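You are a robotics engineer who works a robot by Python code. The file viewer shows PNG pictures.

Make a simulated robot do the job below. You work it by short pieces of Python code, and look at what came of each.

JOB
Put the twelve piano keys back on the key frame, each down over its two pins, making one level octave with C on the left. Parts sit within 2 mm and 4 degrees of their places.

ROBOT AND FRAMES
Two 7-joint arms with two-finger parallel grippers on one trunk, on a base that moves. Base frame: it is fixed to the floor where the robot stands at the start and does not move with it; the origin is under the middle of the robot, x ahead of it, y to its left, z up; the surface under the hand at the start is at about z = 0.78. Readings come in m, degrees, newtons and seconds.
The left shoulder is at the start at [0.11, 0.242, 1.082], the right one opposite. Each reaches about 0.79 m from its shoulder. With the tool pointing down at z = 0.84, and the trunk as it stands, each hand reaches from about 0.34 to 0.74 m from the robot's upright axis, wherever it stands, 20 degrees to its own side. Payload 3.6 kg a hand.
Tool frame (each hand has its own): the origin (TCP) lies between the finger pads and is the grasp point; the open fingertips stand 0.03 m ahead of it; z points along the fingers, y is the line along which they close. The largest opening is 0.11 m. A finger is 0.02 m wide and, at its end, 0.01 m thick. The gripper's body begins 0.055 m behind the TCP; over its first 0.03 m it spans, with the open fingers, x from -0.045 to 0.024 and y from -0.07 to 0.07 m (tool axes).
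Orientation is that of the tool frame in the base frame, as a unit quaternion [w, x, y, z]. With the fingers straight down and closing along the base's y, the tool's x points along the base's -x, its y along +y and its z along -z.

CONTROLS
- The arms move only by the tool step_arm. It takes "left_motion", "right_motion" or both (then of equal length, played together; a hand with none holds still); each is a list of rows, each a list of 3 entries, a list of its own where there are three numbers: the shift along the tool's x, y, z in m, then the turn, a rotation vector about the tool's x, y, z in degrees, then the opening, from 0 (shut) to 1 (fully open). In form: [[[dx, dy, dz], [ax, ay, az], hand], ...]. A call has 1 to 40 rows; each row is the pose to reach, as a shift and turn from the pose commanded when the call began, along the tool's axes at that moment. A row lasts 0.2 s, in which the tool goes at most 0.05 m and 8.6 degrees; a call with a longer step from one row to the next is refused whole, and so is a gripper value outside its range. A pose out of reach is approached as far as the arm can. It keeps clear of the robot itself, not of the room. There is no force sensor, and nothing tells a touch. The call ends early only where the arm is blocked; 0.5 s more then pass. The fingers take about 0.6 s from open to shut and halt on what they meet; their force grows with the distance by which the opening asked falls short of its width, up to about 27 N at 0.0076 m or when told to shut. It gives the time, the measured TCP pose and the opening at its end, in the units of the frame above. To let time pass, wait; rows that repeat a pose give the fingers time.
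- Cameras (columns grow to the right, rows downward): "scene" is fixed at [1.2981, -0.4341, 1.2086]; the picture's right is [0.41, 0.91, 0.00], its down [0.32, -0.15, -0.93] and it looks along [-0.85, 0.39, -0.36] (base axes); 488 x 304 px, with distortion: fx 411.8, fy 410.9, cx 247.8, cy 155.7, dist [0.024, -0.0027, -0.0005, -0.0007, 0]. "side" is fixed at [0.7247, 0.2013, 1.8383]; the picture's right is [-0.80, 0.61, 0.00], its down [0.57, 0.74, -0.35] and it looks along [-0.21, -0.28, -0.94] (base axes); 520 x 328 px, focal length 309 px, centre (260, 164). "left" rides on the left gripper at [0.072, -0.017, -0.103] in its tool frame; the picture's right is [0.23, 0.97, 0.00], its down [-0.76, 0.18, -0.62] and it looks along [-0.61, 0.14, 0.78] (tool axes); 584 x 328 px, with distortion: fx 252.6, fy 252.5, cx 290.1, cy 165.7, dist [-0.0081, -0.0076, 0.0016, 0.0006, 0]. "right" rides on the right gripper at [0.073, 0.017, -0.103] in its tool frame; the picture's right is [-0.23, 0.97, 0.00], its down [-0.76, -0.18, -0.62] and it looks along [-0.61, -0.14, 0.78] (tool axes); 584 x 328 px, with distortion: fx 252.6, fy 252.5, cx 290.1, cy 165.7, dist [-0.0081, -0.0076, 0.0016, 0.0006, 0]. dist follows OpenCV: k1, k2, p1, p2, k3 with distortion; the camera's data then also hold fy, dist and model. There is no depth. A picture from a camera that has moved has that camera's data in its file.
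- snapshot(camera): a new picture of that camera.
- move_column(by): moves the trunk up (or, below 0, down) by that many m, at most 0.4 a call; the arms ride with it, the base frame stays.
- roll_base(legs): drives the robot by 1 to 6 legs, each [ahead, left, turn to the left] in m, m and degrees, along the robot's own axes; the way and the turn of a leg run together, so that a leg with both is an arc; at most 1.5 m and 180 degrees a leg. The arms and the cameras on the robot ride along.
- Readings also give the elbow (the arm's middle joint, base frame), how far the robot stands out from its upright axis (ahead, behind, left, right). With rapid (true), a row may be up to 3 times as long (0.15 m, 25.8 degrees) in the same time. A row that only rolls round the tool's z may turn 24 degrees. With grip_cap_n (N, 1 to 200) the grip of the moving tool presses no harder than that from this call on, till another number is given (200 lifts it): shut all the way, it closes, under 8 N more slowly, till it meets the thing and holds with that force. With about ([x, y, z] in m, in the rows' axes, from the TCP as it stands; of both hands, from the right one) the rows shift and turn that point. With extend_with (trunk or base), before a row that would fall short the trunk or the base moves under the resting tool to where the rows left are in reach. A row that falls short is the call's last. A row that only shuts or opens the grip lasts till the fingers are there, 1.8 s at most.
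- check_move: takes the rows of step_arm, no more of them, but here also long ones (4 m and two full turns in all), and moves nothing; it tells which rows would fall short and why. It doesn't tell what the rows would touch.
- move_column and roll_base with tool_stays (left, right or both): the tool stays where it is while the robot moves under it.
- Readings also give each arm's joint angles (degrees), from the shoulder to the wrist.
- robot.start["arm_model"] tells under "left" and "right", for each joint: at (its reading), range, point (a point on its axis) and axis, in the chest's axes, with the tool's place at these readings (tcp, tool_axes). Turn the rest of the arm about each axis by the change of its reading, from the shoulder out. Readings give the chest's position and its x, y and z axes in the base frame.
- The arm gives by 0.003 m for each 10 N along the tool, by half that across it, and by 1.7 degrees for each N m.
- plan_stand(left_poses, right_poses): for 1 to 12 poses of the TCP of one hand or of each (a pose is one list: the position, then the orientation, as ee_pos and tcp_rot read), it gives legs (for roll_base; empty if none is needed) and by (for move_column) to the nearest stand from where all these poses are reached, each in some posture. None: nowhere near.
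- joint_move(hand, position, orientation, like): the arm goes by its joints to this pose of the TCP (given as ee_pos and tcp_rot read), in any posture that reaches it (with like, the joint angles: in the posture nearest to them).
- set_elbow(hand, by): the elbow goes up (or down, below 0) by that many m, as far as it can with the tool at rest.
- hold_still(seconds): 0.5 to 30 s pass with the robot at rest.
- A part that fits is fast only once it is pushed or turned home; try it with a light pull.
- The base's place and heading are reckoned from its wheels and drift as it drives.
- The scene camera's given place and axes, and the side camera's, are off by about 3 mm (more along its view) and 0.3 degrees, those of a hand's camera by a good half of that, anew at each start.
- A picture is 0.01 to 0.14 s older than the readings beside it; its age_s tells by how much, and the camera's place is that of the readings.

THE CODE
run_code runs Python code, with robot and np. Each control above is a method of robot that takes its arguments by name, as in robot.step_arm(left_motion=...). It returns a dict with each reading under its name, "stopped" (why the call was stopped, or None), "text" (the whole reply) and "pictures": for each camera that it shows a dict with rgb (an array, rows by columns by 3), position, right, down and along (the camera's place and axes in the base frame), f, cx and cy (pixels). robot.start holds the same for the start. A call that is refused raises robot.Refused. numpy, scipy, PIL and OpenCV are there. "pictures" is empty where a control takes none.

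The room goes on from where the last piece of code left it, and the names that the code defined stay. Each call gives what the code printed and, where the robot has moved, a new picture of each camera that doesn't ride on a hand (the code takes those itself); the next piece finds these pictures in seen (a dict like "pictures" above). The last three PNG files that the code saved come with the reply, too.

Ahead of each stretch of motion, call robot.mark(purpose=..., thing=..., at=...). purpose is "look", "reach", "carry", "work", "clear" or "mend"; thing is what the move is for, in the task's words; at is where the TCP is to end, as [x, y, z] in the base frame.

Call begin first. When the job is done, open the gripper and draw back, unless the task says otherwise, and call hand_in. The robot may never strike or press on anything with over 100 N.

Request:
begin()

```text
The code runs in /workdir/runs/start0.
time_s: 0.0
left_ee_pos: [0.3741, 0.1733, 1.0485]
left_tcp_rot: [-0.001, 0.0, 1.0, 0.0]
left_width: 0.11
left_joint angles: [136.8, 47.8, -91.5, 128.5, 159.0, -115.1, 119.7]
left_elbow: [0.304, 0.456, 1.2046]
right_ee_pos: [0.3933, -0.1246, 1.1044]
right_tcp_rot: [-0.001, 0.0, 1.0, 0.0]
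right_width: 0.11
right_joint angles: [141.7, 36.1, -90.1, 115.1, -93.8, 119.1, -139.3]
right_elbow: [0.3251, -0.4037, 1.245]
trunk travel left (down, up): [-0.2, 0.563]
robot x, y, heading: [0.0031, 0.0017, -0.0]
stands out: [0.451, 0.272, 0.516, 0.461]
chest position: [0.0906, -0.0005, 1.0866]
chest axes: [[0.9678, 0.0, -0.2519], [0.0, 1.0, 0.0], [0.2519, 0.0, 0.9678]]
at 0 s; pictures: scene, side
```

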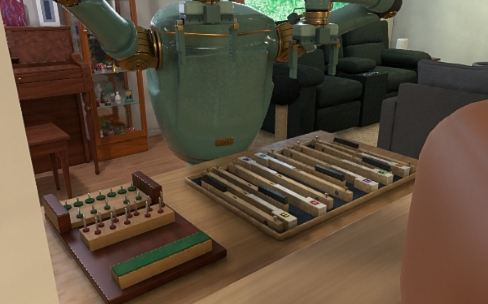

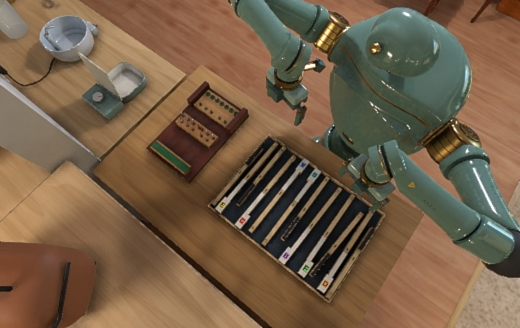

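```python
from PIL import Image
import cv2, json
print(robot.start.keys())
for k,v in robot.start.items():
    if k not in('pictures','text'): print(k,v)
P={}
for c in ['scene','side','left','right']:
    r=robot.snapshot(camera=c)
    p=r['pictures'][c]; P[c]=p
    print(c,{k:v for k,v in p.items() if k!='rgb'})
def save(im,name,s=2):
    im=np.asarray(im)
    Image.fromarray(cv2.resize(im,None,fx=s,fy=s,interpolation=cv2.INTER_CUBIC)).save(name)
save(P['left']['rgb'],'l.png',2.5);save(P['right']['rgb'],'r.png',2.5);save(P['side']['rgb'][60:320,130:400],'s.png',4)
```

```text
dict_keys(['stopped', 'text', 'time_s', 'left_ee_pos', 'left_tcp_rot', 'left_width', 'left_joint angles', 'left_elbow', 'right_ee_pos', 'right_tcp_rot', 'right_width', 'right_joint angles', 'right_elbow', 'trunk travel left (down, up)', 'robot x, y, heading', 'stands out', 'chest position', 'chest axes', 'pictures', 'arm_model'])
stopped None
time_s 0.0
left_ee_pos [0.3741, 0.1733, 1.0485]
left_tcp_rot [-0.001, 0.0, 1.0, 0.0]
left_width 0.11
left_joint angles [136.8, 47.8, -91.5, 128.5, 159.0, -115.1, 119.7]
left_elbow [0.304, 0.456, 1.2046]
right_ee_pos [0.3933, -0.1246, 1.1044]
right_tcp_rot [-0.001, 0.0, 1.0, 0.0]
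right_width 0.11
right_joint angles [141.7, 36.1, -90.1, 115.1, -93.8, 119.1, -139.3]
right_elbow [0.3251, -0.4037, 1.245]
trunk travel left (down, up) [-0.2, 0.563]
robot x, y, heading [0.0031, 0.0017, -0.0]
stands out [0.451, 0.272, 0.516, 0.461]
chest position [0.0906, -0.0005, 1.0866]
chest axes [[0.9678, 0.0, -0.2519], [0.0, 1.0, 0.0], [0.2519, 0.0, 0.9678]]
arm_model {'left': {'at': [136.79, 47.77, -91.54, 128.45, 159.04, -115.09, 119.7], 'range': [[-66.0, 170.0], [-23.0, 147.0], [-147.0, 147.0], [2.0, 144.0], [-164.0, 164.0], [-164.0, 164.0], [-172.0, 172.0]], 'point': [[0.0193, 0.1736, 0.0001], [0.0193, 0.2417, 0.0002], [0.0623, 0.311, 0.046], [0.1781, 0.4531, 0.1683], [0.2098, 0.3669, 0.1985], [0.2344, 0.1737, 0.2187], [0.2483, 0.1737, 0.1655]], 'axis': [[0.0, -1.0, 0.0], [-0.7293, 0.0, 0.6842], [-0.4599, -0.7405, -0.4902], [0.7154, 0.0181, -0.6985], [-0.126, 0.9866, -0.1035], [-0.8544, 0.4287, 0.2937], [-0.2526, 0.0005, 0.9676]], 'slides': [False, False, False, False, False, False, False], 'tcp': [0.2824, 0.1736, 0.0349], 'tool_axes': [[-0.9676, -0.0008, -0.2526], [-0.0007, 1.0, -0.0007], [0.2526, -0.0005, -0.9676]]}, 'right': {'at': [141.65, 36.11, -90.11, 115.05, -93.82, 119.08, -139.3], 'range': [[-66.0, 170.0], [-23.0, 147.0], [-147.0, 147.0], [2.0, 144.0], [-164.0, 164.0], [-164.0, 164.0], [-172.0, 172.0]], 'point': [[0.0193, -0.1737, 0.0001], [0.0193, -0.2417, 0.0001], [0.0662, -0.2969, 0.0595], [0.1863, -0.4021, 0.2114], [0.2151, -0.3172, 0.2476], [0.2387, -0.125, 0.2768], [0.2525, -0.125, 0.2236]], 'axis': [[0.0, -1.0, 0.0], [0.7846, 0.0, -0.62], [0.5009, -0.5893, 0.6339], [-0.7839, 0.0015, 0.6209], [0.1202, 0.9814, 0.1494], [-0.4209, 0.6565, -0.626], [0.2514, 0.0002, -0.9679]], 'slides': [False, False, False, False, False, False, False], 'tcp': [0.2864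, -0.125, 0.0929], 'tool_axes': [[-0.9679, -0.0002, -0.2514], [-0.0002, 1.0, 0.0001], [0.2514, 0.0002, -0.9679]]}}
scene {'position': array([ 1.2981, -0.4341,  1.2086]), 'right': array([0.4144, 0.9101, 0.    ]), 'down': array([ 0.3237, -0.1474, -0.9346]), 'along': array([-0.8506,  0.3873, -0.3557]), 'f': 411.8, 'cx': 247.8, 'cy': 155.7, 'fy': 410.9, 'dist': array([ 0.024 , -0.0027, -0.0005, -0.0007,  0.    ]), 'model': 'radial', 'age_s': 0.079}
side {'position': array([0.7247, 0.2013, 1.8383]), 'right': array([-0.796 ,  0.6054,  0.    ]), 'down': array([ 0.566 ,  0.7442, -0.3548]), 'along': array([-0.2148, -0.2824, -0.935 ]), 'f': 309.4, 'cx': 260.0, 'cy': 164.0, 'age_s': 0.067}
left {'position': array([0.3013, 0.1575, 1.1526]), 'right': array([-2.268e-01,  9.740e-01, -1.000e-04]), 'down': array([0.7617, 0.1775, 0.6232]), 'along': array([ 0.607 ,  0.1413, -0.7821]), 'f': 252.6, 'cx': 290.1, 'cy': 165.7, 'fy': 252.5, 'dist': array([-0.0081, -0.0076,  0.0016,  0.0006,  0.    ]), 'model': 'radial', 'age_s': 0.041}
right {'position': array([ 0.3215, -0.1078,  1.2069]), 'right': array([2.267e-01, 9.740e-01, 4.000e-04]), 'down': array([ 0.7624, -0.1777,  0.6223]), 'along': array([ 0.6061, -0.1408, -0.7828]), 'f': 252.6, 'cx': 290.1, 'cy': 165.7, 'fy': 252.5, 'dist': array([-0.0081, -0.0076,  0.0016,  0.0006,  0.    ]), 'model': 'radial', 'age_s': 0.019}
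at 0 s; pictures: l.png, r.png, s.png
```

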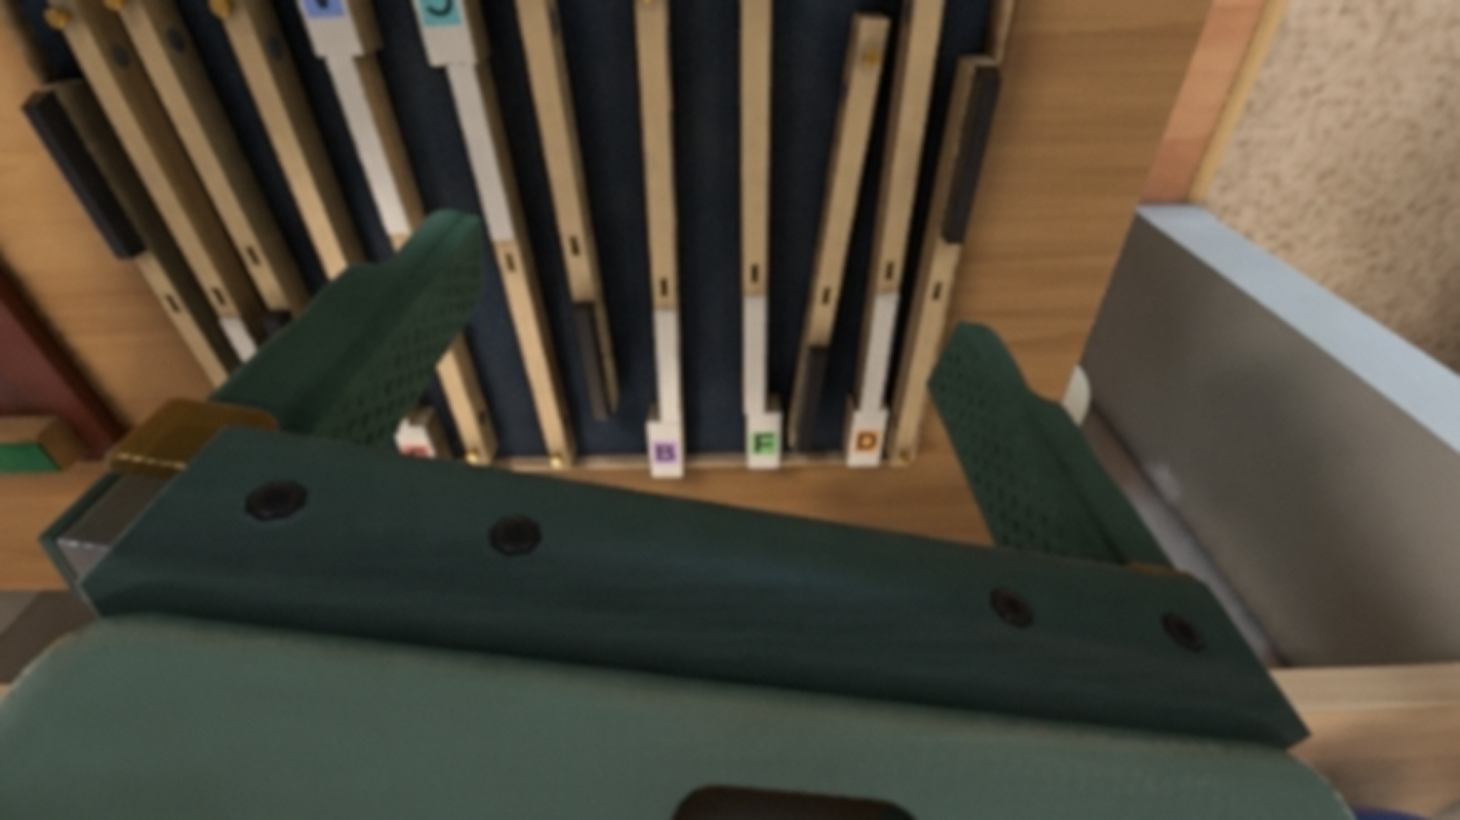

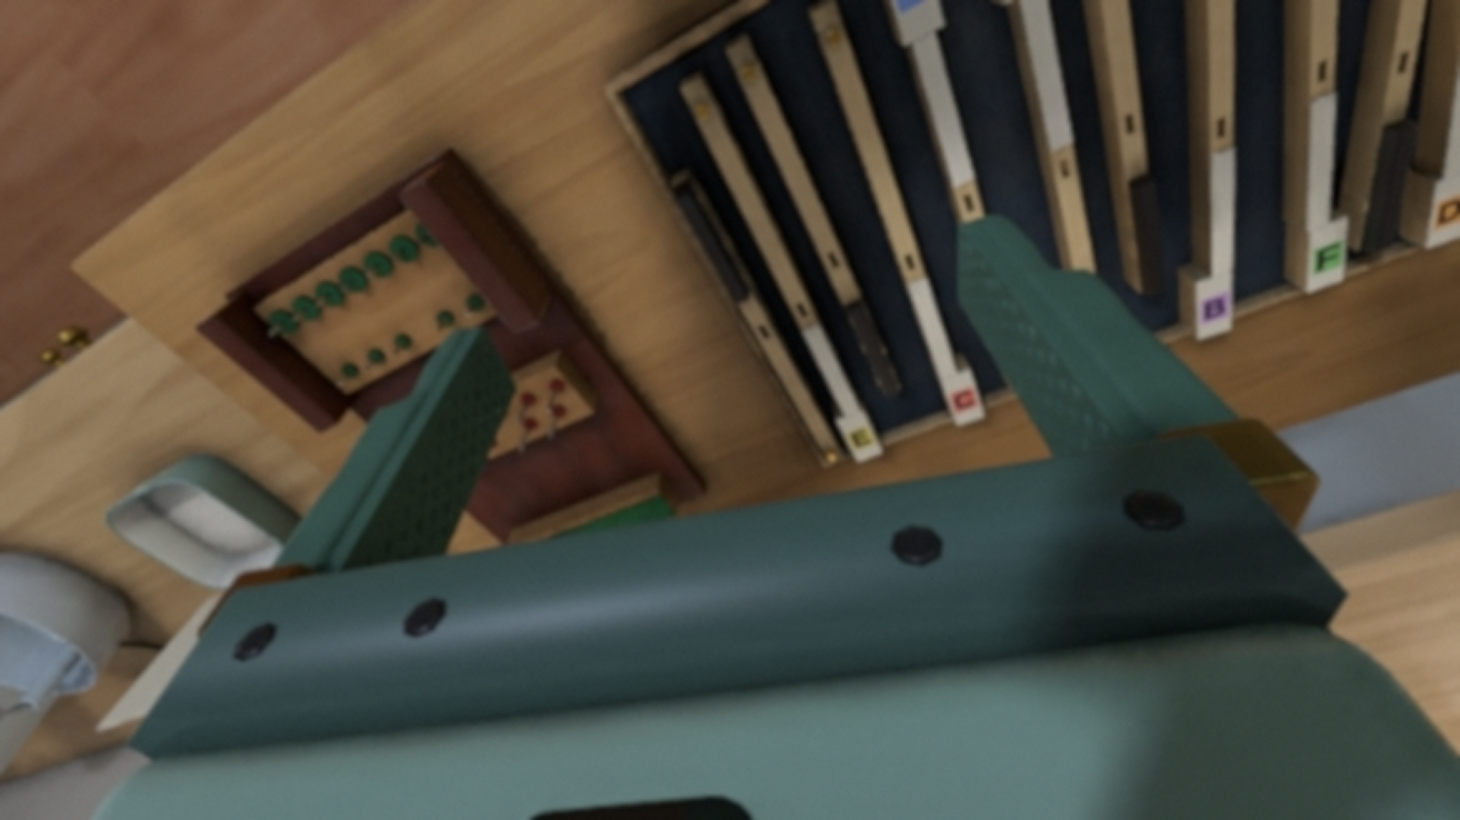

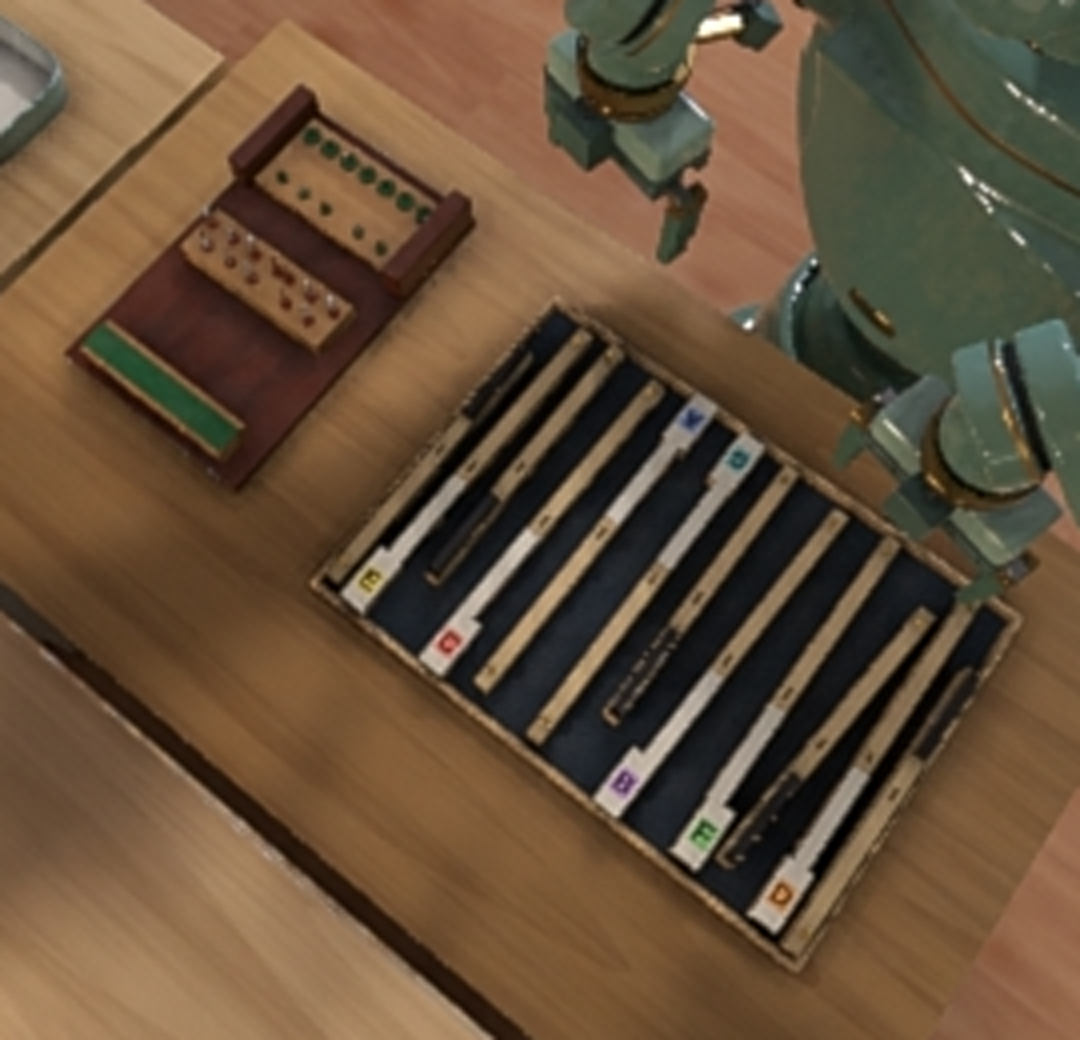

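```python
from scipy.spatial.transform import Rotation as Rot
def Kd(p):
    K=np.array([[p['f'],0,p['cx']],[0,p.get('fy',p['f']),p['cy']],[0,0,1.]])
    d=np.array(p.get('dist',np.zeros(5)),float)
    return K,d
def Rc(p):
    R=np.array([p['right'],p['down'],p['along']],float)
    U,S,Vt=np.linalg.svd(R); return U@Vt
def proj(p,X):
    X=np.asarray(X,float); sh=X.shape[:-1]
    Xc=(X.reshape(-1,3)-p['position'])@Rc(p).T
    K,d=Kd(p)
    x=Xc[:,0]/Xc[:,2];y=Xc[:,1]/Xc[:,2];r2=x*x+y*y
    r2c=np.minimum(r2,3.0)
    k=1+d[0]*r2c+d[1]*r2c**2+d[4]*r2c**3
    xd=x*k+2*d[2]*x*y+d[3]*(r2+2*x*x); yd=y*k+d[2]*(r2+2*y*y)+2*d[3]*x*y
    return np.stack([K[0,0]*xd+K[0,2],K[1,1]*yd+K[1,2]],-1).reshape(*sh,2)
def ray(p,uv):
    K,d=Kd(p)
    n=cv2.undistortPoints(np.asarray(uv,float).reshape(-1,1,2),K,d).reshape(-1,2)
    v=np.c_[n,np.ones(len(n))]@Rc(p)
    return v/np.linalg.norm(v,axis=1,keepdims=True)
def onz(p,uv,z):
    v=ray(p,uv); t=(z-p['position'][2])/v[:,2]
    return p['position']+v*t[:,None]
def tri(obs):
    A=np.zeros((3,3));b=np.zeros(3)
    for p,uv in obs:
        v=ray(p,uv)[0];M=np.eye(3)-np.outer(v,v);A+=M;b+=M@p['position']
    X=np.linalg.solve(A,b)
    return X,[np.round(proj(p,X)-uv,2) for p,uv in obs]
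def ortho(p,z,x0,x1,y0,y1,res=0.0005,grid=0.02):
    xs=np.arange(x1,x0,-res);ys=np.arange(y1,y0,-res)
    X=np.stack(np.broadcast_arrays(xs[:,None],ys[None,:],z),-1)
    uv=proj(p,X).astype(np.float32)
    im=cv2.remap(p['rgb'],uv[...,0],uv[...,1],cv2.INTER_CUBIC)
    im=np.ascontiguousarray(im)
    if grid:
        for x in np.arange(np.ceil(x0/grid)*grid,x1,grid):
            r=int(round((x1-x)/res)); cv2.line(im,(0,r),(12,r),(255,255,0),1); cv2.putText(im,'%.2f'%x,(14,r+4),0,0.4,(255,255,0),1)
        for y in np.arange(np.ceil(y0/grid)*grid,y1,grid):
            c=int(round((y1-y)/res)); cv2.line(im,(c,0),(c,12),(255,255,0),1); cv2.putText(im,'%.2f'%y,(c-16,24),0,0.35,(255,255,0),1)
    return im
def sv(im,n): Image.fromarray(im).save(n)
sv(ortho(P['side'],0.81,0.3,0.75,-0.45,0.35,0.0005),'a.png')
sv(ortho(P['right'],0.81,0.3,0.75,-0.45,0.35,0.0005),'b.png')
save(P['scene']['rgb'][120:304,30:430],'c.png',4)
```

```text
at 0 s; pictures: a.png, b.png, c.png
```

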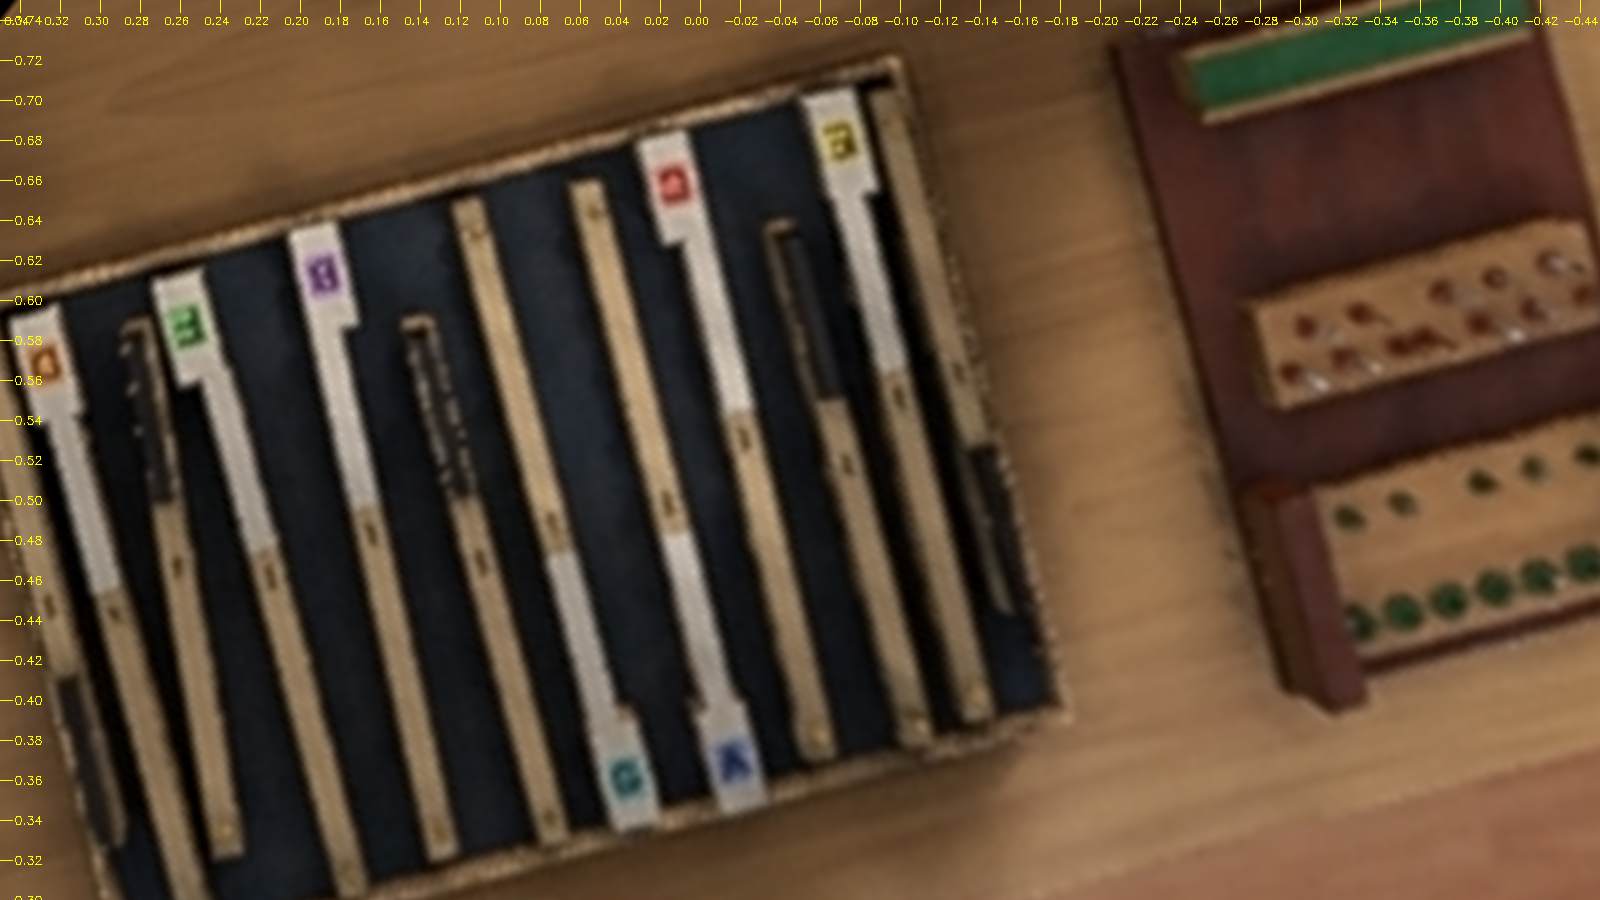

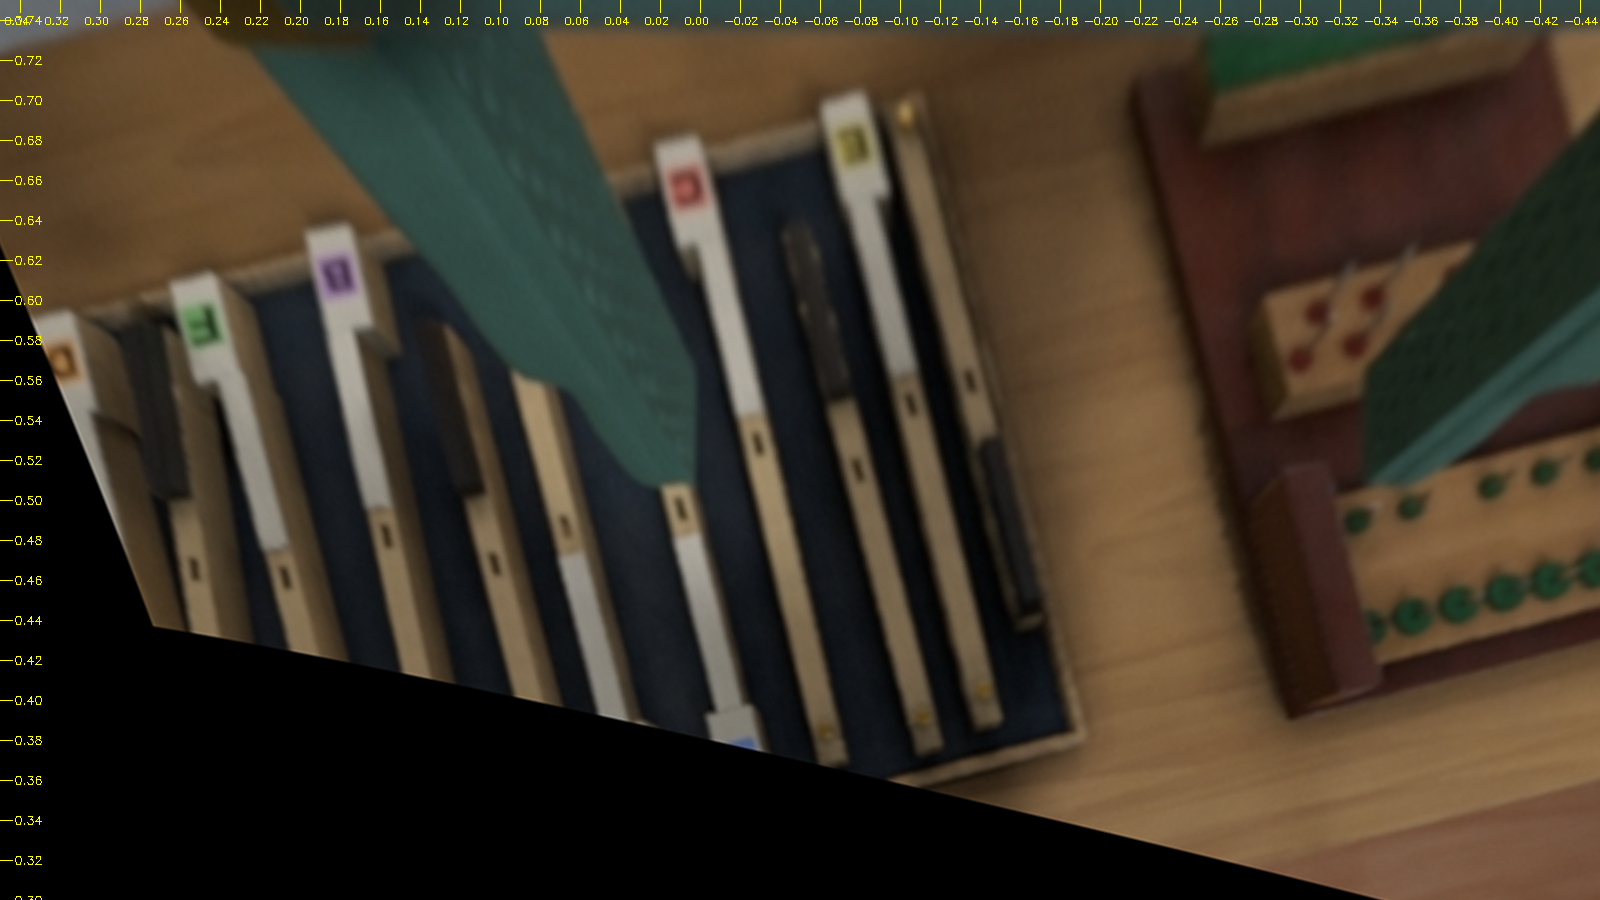

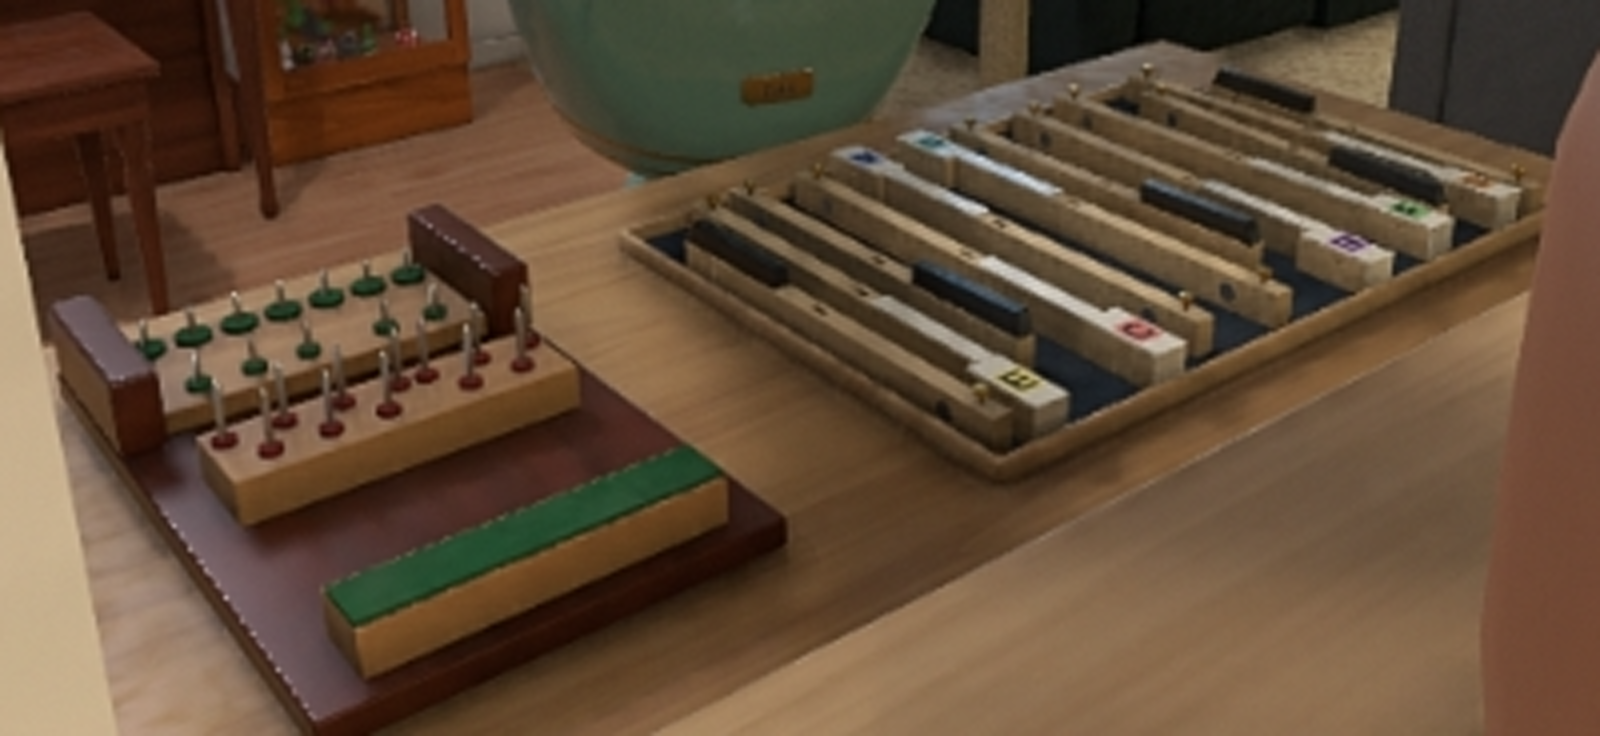

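```python
import time, os
print(os.cpu_count())
a=[robot.snapshot(camera='right') for i in range(3)]
print([np.abs(x['pictures']['right']['rgb'].astype(float)-P['right']['rgb']).mean() for x in a])
print(a[0].keys()); print(a[0]['text'])
def crop(p,u0,u1,v0,v1,s,name=None,pts=None,step=10,gain=1.0):
    im=p['rgb'] if isinstance(p,dict) else p
    M=np.array([[s,0,-u0*s],[0,s,-v0*s]],float)
    o=cv2.warpAffine(im,M,(int((u1-u0)*s),int((v1-v0)*s)),flags=cv2.INTER_CUBIC)
    o=np.clip(o*gain,0,255).astype(np.uint8)
    for u in range(int(np.ceil(u0/step)*step),int(u1),step):
        c=int((u-u0)*s);cv2.line(o,(c,0),(c,8),(255,255,0),1);cv2.putText(o,str(u),(c-12,20),0,0.4,(255,255,0),1)
    for v in range(int(np.ceil(v0/step)*step),int(v1),step):
        c=int((v-v0)*s);cv2.line(o,(0,c),(8,c),(255,255,0),1);cv2.putText(o,str(v),(10,c+4),0,0.4,(255,255,0),1)
    if pts is not None:
        for u,v in np.asarray(pts).reshape(-1,2):
            c=(int(round((u-u0)*s)),int(round((v-v0)*s)));cv2.drawMarker(o,c,(0,255,255),cv2.MARKER_CROSS,7,1)
    if name: sv(o,name)
    return o
crop(P['scene'],35,235,160,304,8,'a.png',gain=1.3)
crop(P['right'],70,290,50,230,7,'b.png',gain=1.5)
crop(P['scene'],180,420,125,245,7,'c.png',gain=1.4)
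```

```text
2
[np.float64(0.8109181840962245), np.float64(3.8019458597839404), np.float64(2.4633450272858894)]
dict_keys(['stopped', 'text', 'taken', 'pictures'])
taken
at 0 s; pictures: a.png, b.png, c.png
```

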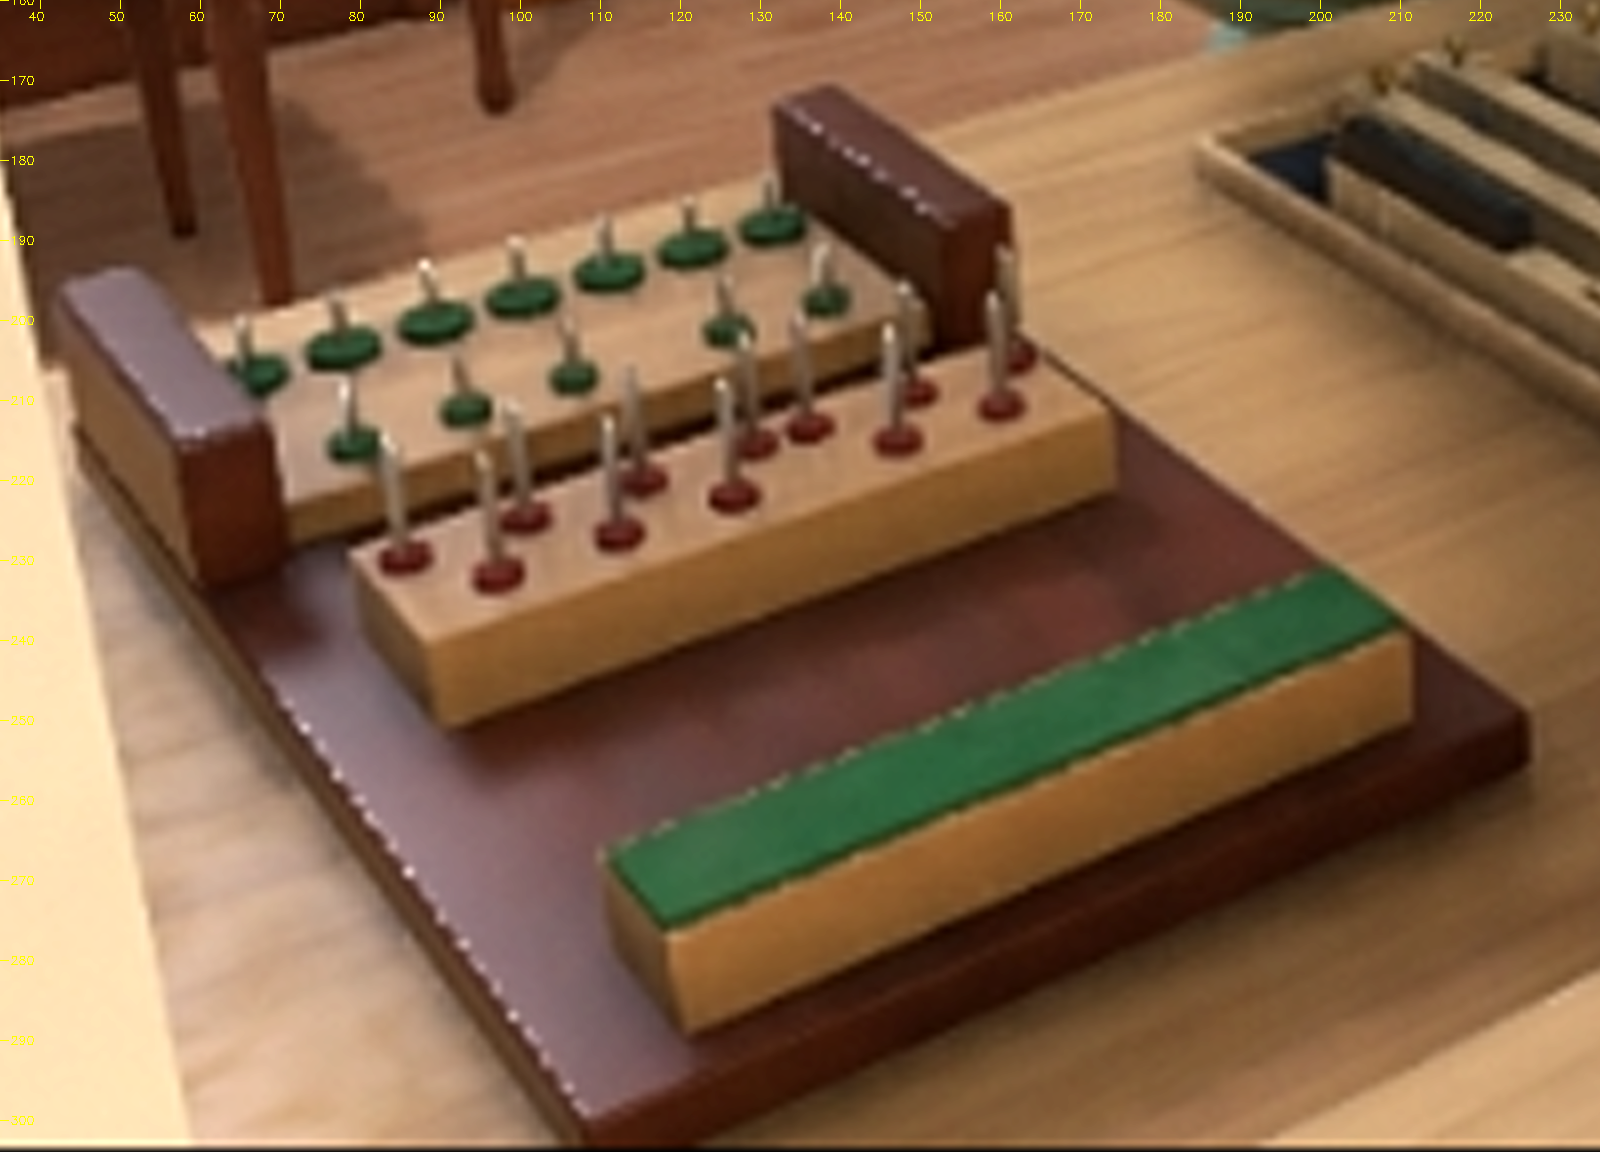

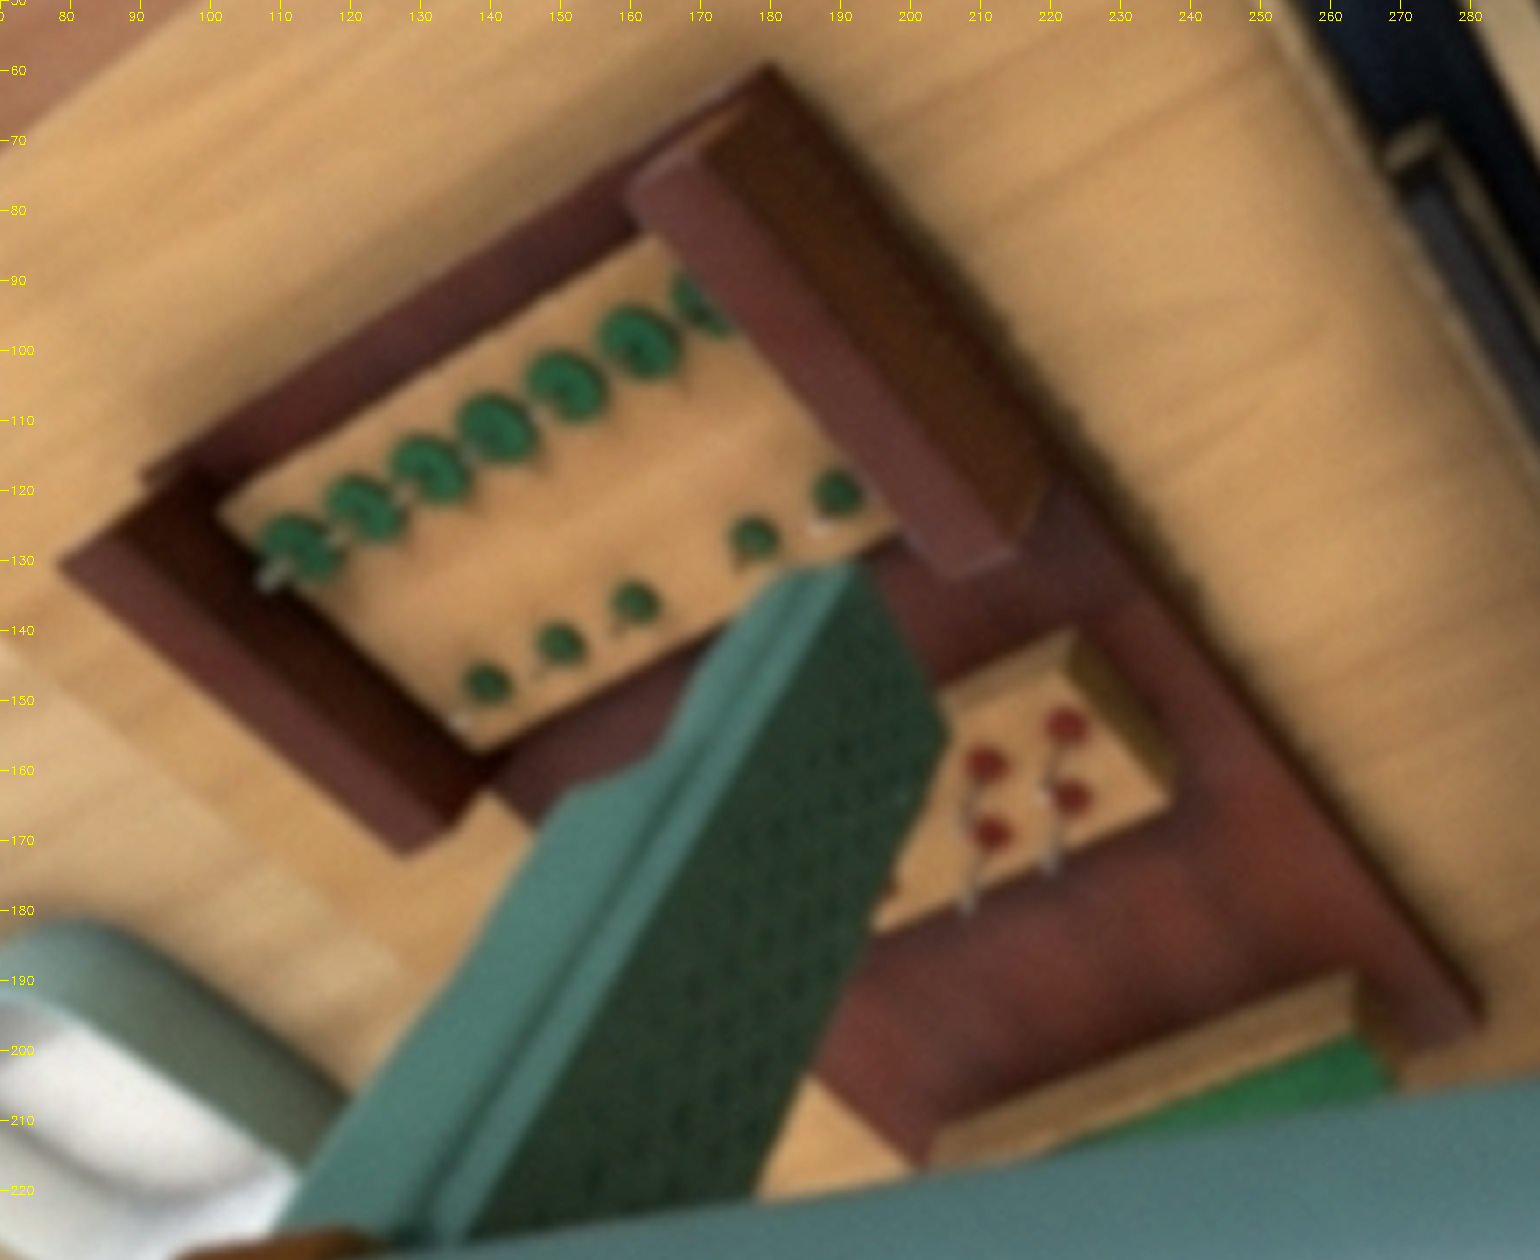

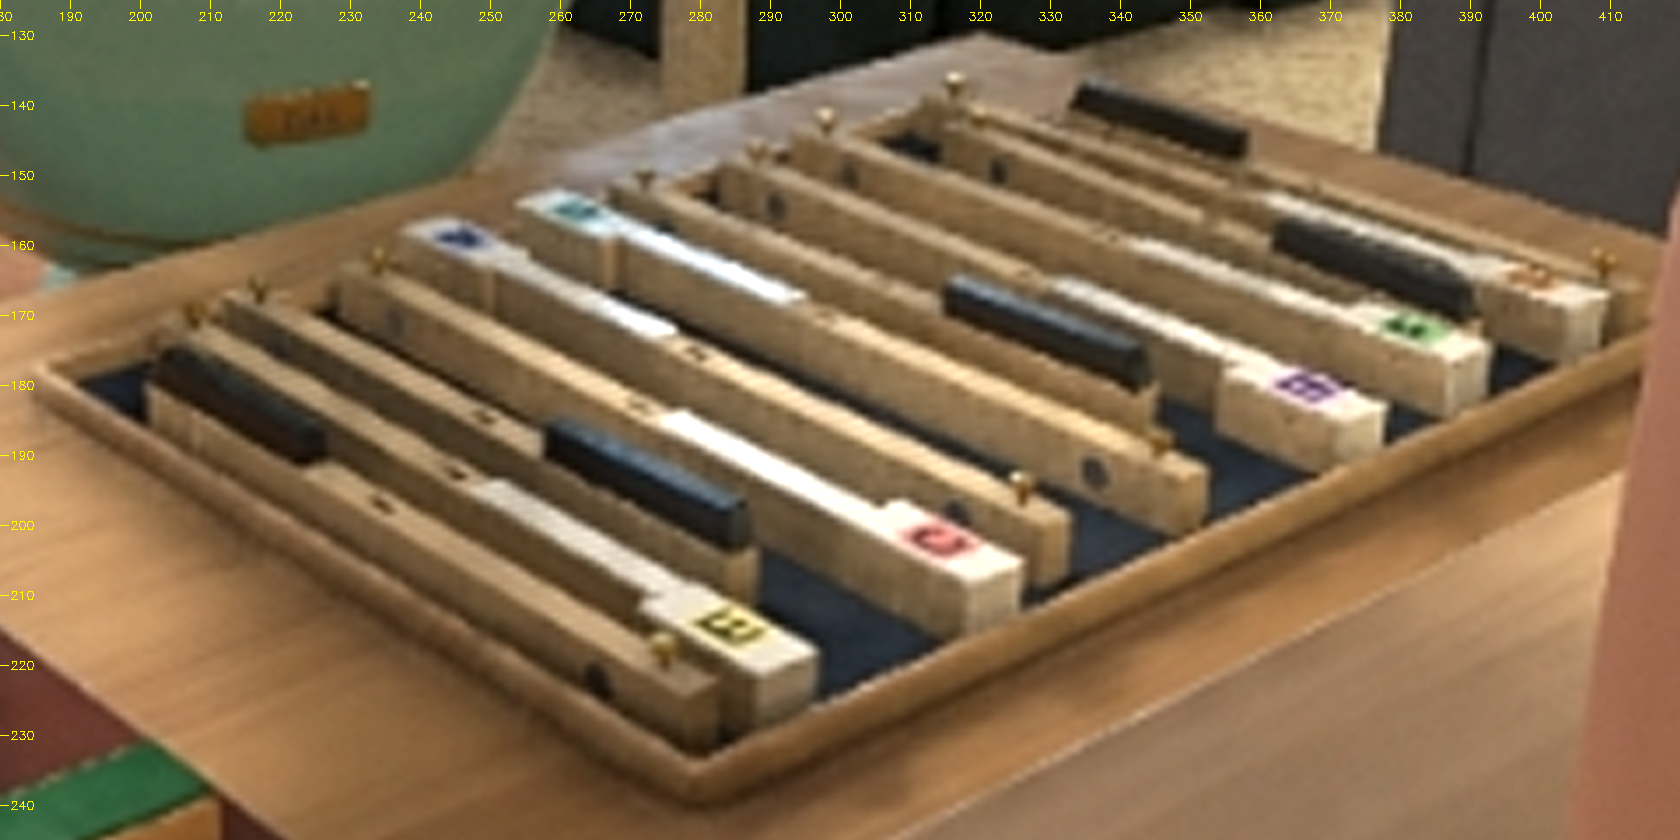

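```python
np.set_printoptions(precision=4,suppress=True,linewidth=160)
def cs(x,y,u0,v0,s): return np.array([u0+x/s,v0+y/s])
sc={'fC':(772,226),'fD':(692,247),'fE':(609,271),'fF':(523,296),'fG':(435,321),'fA':(344,346),'fB':(250,372),
'fC#':(826,298),'fD#':(727,329),'fF#':(573,376),'fG#':(466,409),'fA#':(353,444),
'bC':(1012,355),'bD':(912,391),'bE':(810,426),'bF':(754,443),'bG':(643,481),'bA':(526,517),'bB':(405,556),
'bC#':(1001,405),'bD#':(898,438),'bF#':(734,494),'bG#':(619,533),'bA#':(498,574),
'tC':(1005,250),'tD':(906,286),'tC#':(993,294),'tD#':(890,327),'tfB':(241,319),'tfC#':(821,247),'tfA#':(346,385),
'ck1':(828,86),'ck2':(776,100),'ck3':(1007,205),'ck4':(945,224),'br1':(1115,408),'br2':(1040,343),'bs1':(1526,712),'bk1':(1325,565)}
sc={k:cs(*v,35,160,8) for k,v in sc.items()}
rt={'fD':(639,343),'fE':(566,387),'fF':(496,429),'fG':(430,470),'fA':(365,510),'fB':(301,548),
'fC#':(838,493),'fD#':(754,538),'fF#':(635,603),'fG#':(560,645),'fA#':(488,684),
'bC':(1067,725),'bD':(987,765),'bC#':(1071,797),'bD#':(992,833),'tC':(1045,797),'tD':(960,832),'tC#':(1049,870),'tD#':(966,908),'tfB':(264,583),'tfC#':(815,527),'tfA#':(455,718),
'ck1':(700,150),'ck2':(628,192),'ck3':(1018,552),'ck4':(952,581),'br1':(1169,800),'br2':(1062,664),'bk1':(1348,1033)}
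rt={k:cs(*v,70,50,7) for k,v in rt.items()}
T0={}
for k in rt:
    X,r=tri([(P['scene'],sc[k]),(P['right'],rt[k])]);T0[k]=X;print(k,X,r)
crop(P['left'],0,420,0,200,4,'a.png',gain=1.4,step=20)
crop(P['right'],240,584,0,200,4.5,'b.png',gain=1.5,step=20)
crop(P['side'],200,390,130,310,7,'c.png',gain=1.3)
```

```text
fD [ 0.44   -0.3491  0.8165] [array([-1.07, -0.4 ]), array([ 1.61, -0.15])]
fE [ 0.4459 -0.3717  0.8166] [array([-1.15, -0.47]), array([ 1.7, -0.2])]
fF [ 0.4517 -0.3942  0.8165] [array([-1.19, -0.52]), array([ 1.73, -0.25])]
fG [ 0.4576 -0.4165  0.8166] [array([-1.17, -0.55]), array([ 1.68, -0.28])]
fA [ 0.4634 -0.4387  0.817 ] [array([-1.18, -0.59]), array([ 1.68, -0.31])]
fB [ 0.4689 -0.461   0.8172] [array([-1.25, -0.66]), array([ 1.74, -0.36])]
fC# [ 0.4869 -0.322   0.8164] [array([-1.15, -0.33]), array([ 1.51, -0.14])]
fD# [ 0.4937 -0.3485  0.8162] [array([-1.2 , -0.39]), array([ 1.54, -0.18])]
fF# [ 0.5039 -0.3878  0.8163] [array([-1.25, -0.49]), array([ 1.57, -0.26])]
fG# [ 0.5109 -0.4139  0.8164] [array([-1.3 , -0.56]), array([ 1.6 , -0.31])]
fA# [ 0.5176 -0.4401  0.8162] [array([-1.25, -0.58]), array([ 1.51, -0.33])]
bC [ 0.5598 -0.2892  0.8267] [array([-1.28, -0.22]), array([ 1.41, -0.09])]
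bD [ 0.5674 -0.3155  0.8263] [array([-1.3 , -0.29]), array([ 1.4 , -0.14])]
bC# [ 0.5831 -0.2976  0.8261] [array([-1.41, -0.24]), array([ 1.46, -0.11])]
bD# [ 0.5896 -0.3236  0.8265] [array([-1.46, -0.32]), array([ 1.47, -0.17])]
tC [ 0.5609 -0.289   0.8562] [array([-1.29, -0.26]), array([ 1.48, -0.13])]
tD [ 0.5674 -0.315   0.8549] [array([-1.53, -0.38]), array([ 1.72, -0.22])]
tC# [ 0.5836 -0.2974  0.8562] [array([-1.4 , -0.28]), array([ 1.51, -0.15])]
tD# [ 0.5907 -0.3234  0.8565] [array([-1.61, -0.4 ]), array([ 1.69, -0.24])]
tfB [ 0.4695 -0.4613  0.8329] [array([-1.5 , -0.84]), array([ 2.18, -0.48])]
tfC# [ 0.4876 -0.3224  0.832 ] [array([-1.4 , -0.43]), array([ 1.88, -0.19])]
tfA# [ 0.5169 -0.44    0.8323] [array([-1.58, -0.77]), array([ 1.97, -0.46])]
ck1 [ 0.398  -0.3016  0.8393] [array([-0.55, -0.19]), array([ 0.97, -0.04])]
ck2 [ 0.4024 -0.3183  0.8403] [array([-1.22, -0.46]), array([ 2.16, -0.13])]
ck3 [ 0.5012 -0.275   0.8402] [array([-0.93, -0.19]), array([ 1.22, -0.07])]
ck4 [ 0.5051 -0.2929  0.8401] [array([-1.29, -0.31]), array([ 1.68, -0.13])]
br1 [ 0.592  -0.2725  0.8239] [array([-1.62, -0.19]), array([ 1.65, -0.06])]
br2 [ 0.5446 -0.2819  0.822 ] [array([-2.79, -0.49]), array([ 3.2 , -0.16])]
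bk1 [ 0.6879 -0.2505  0.8268] [array([-1.56,  0.01]), array([1.28, 0.04])]
at 0 s; pictures: a.png, b.png, c.png
```

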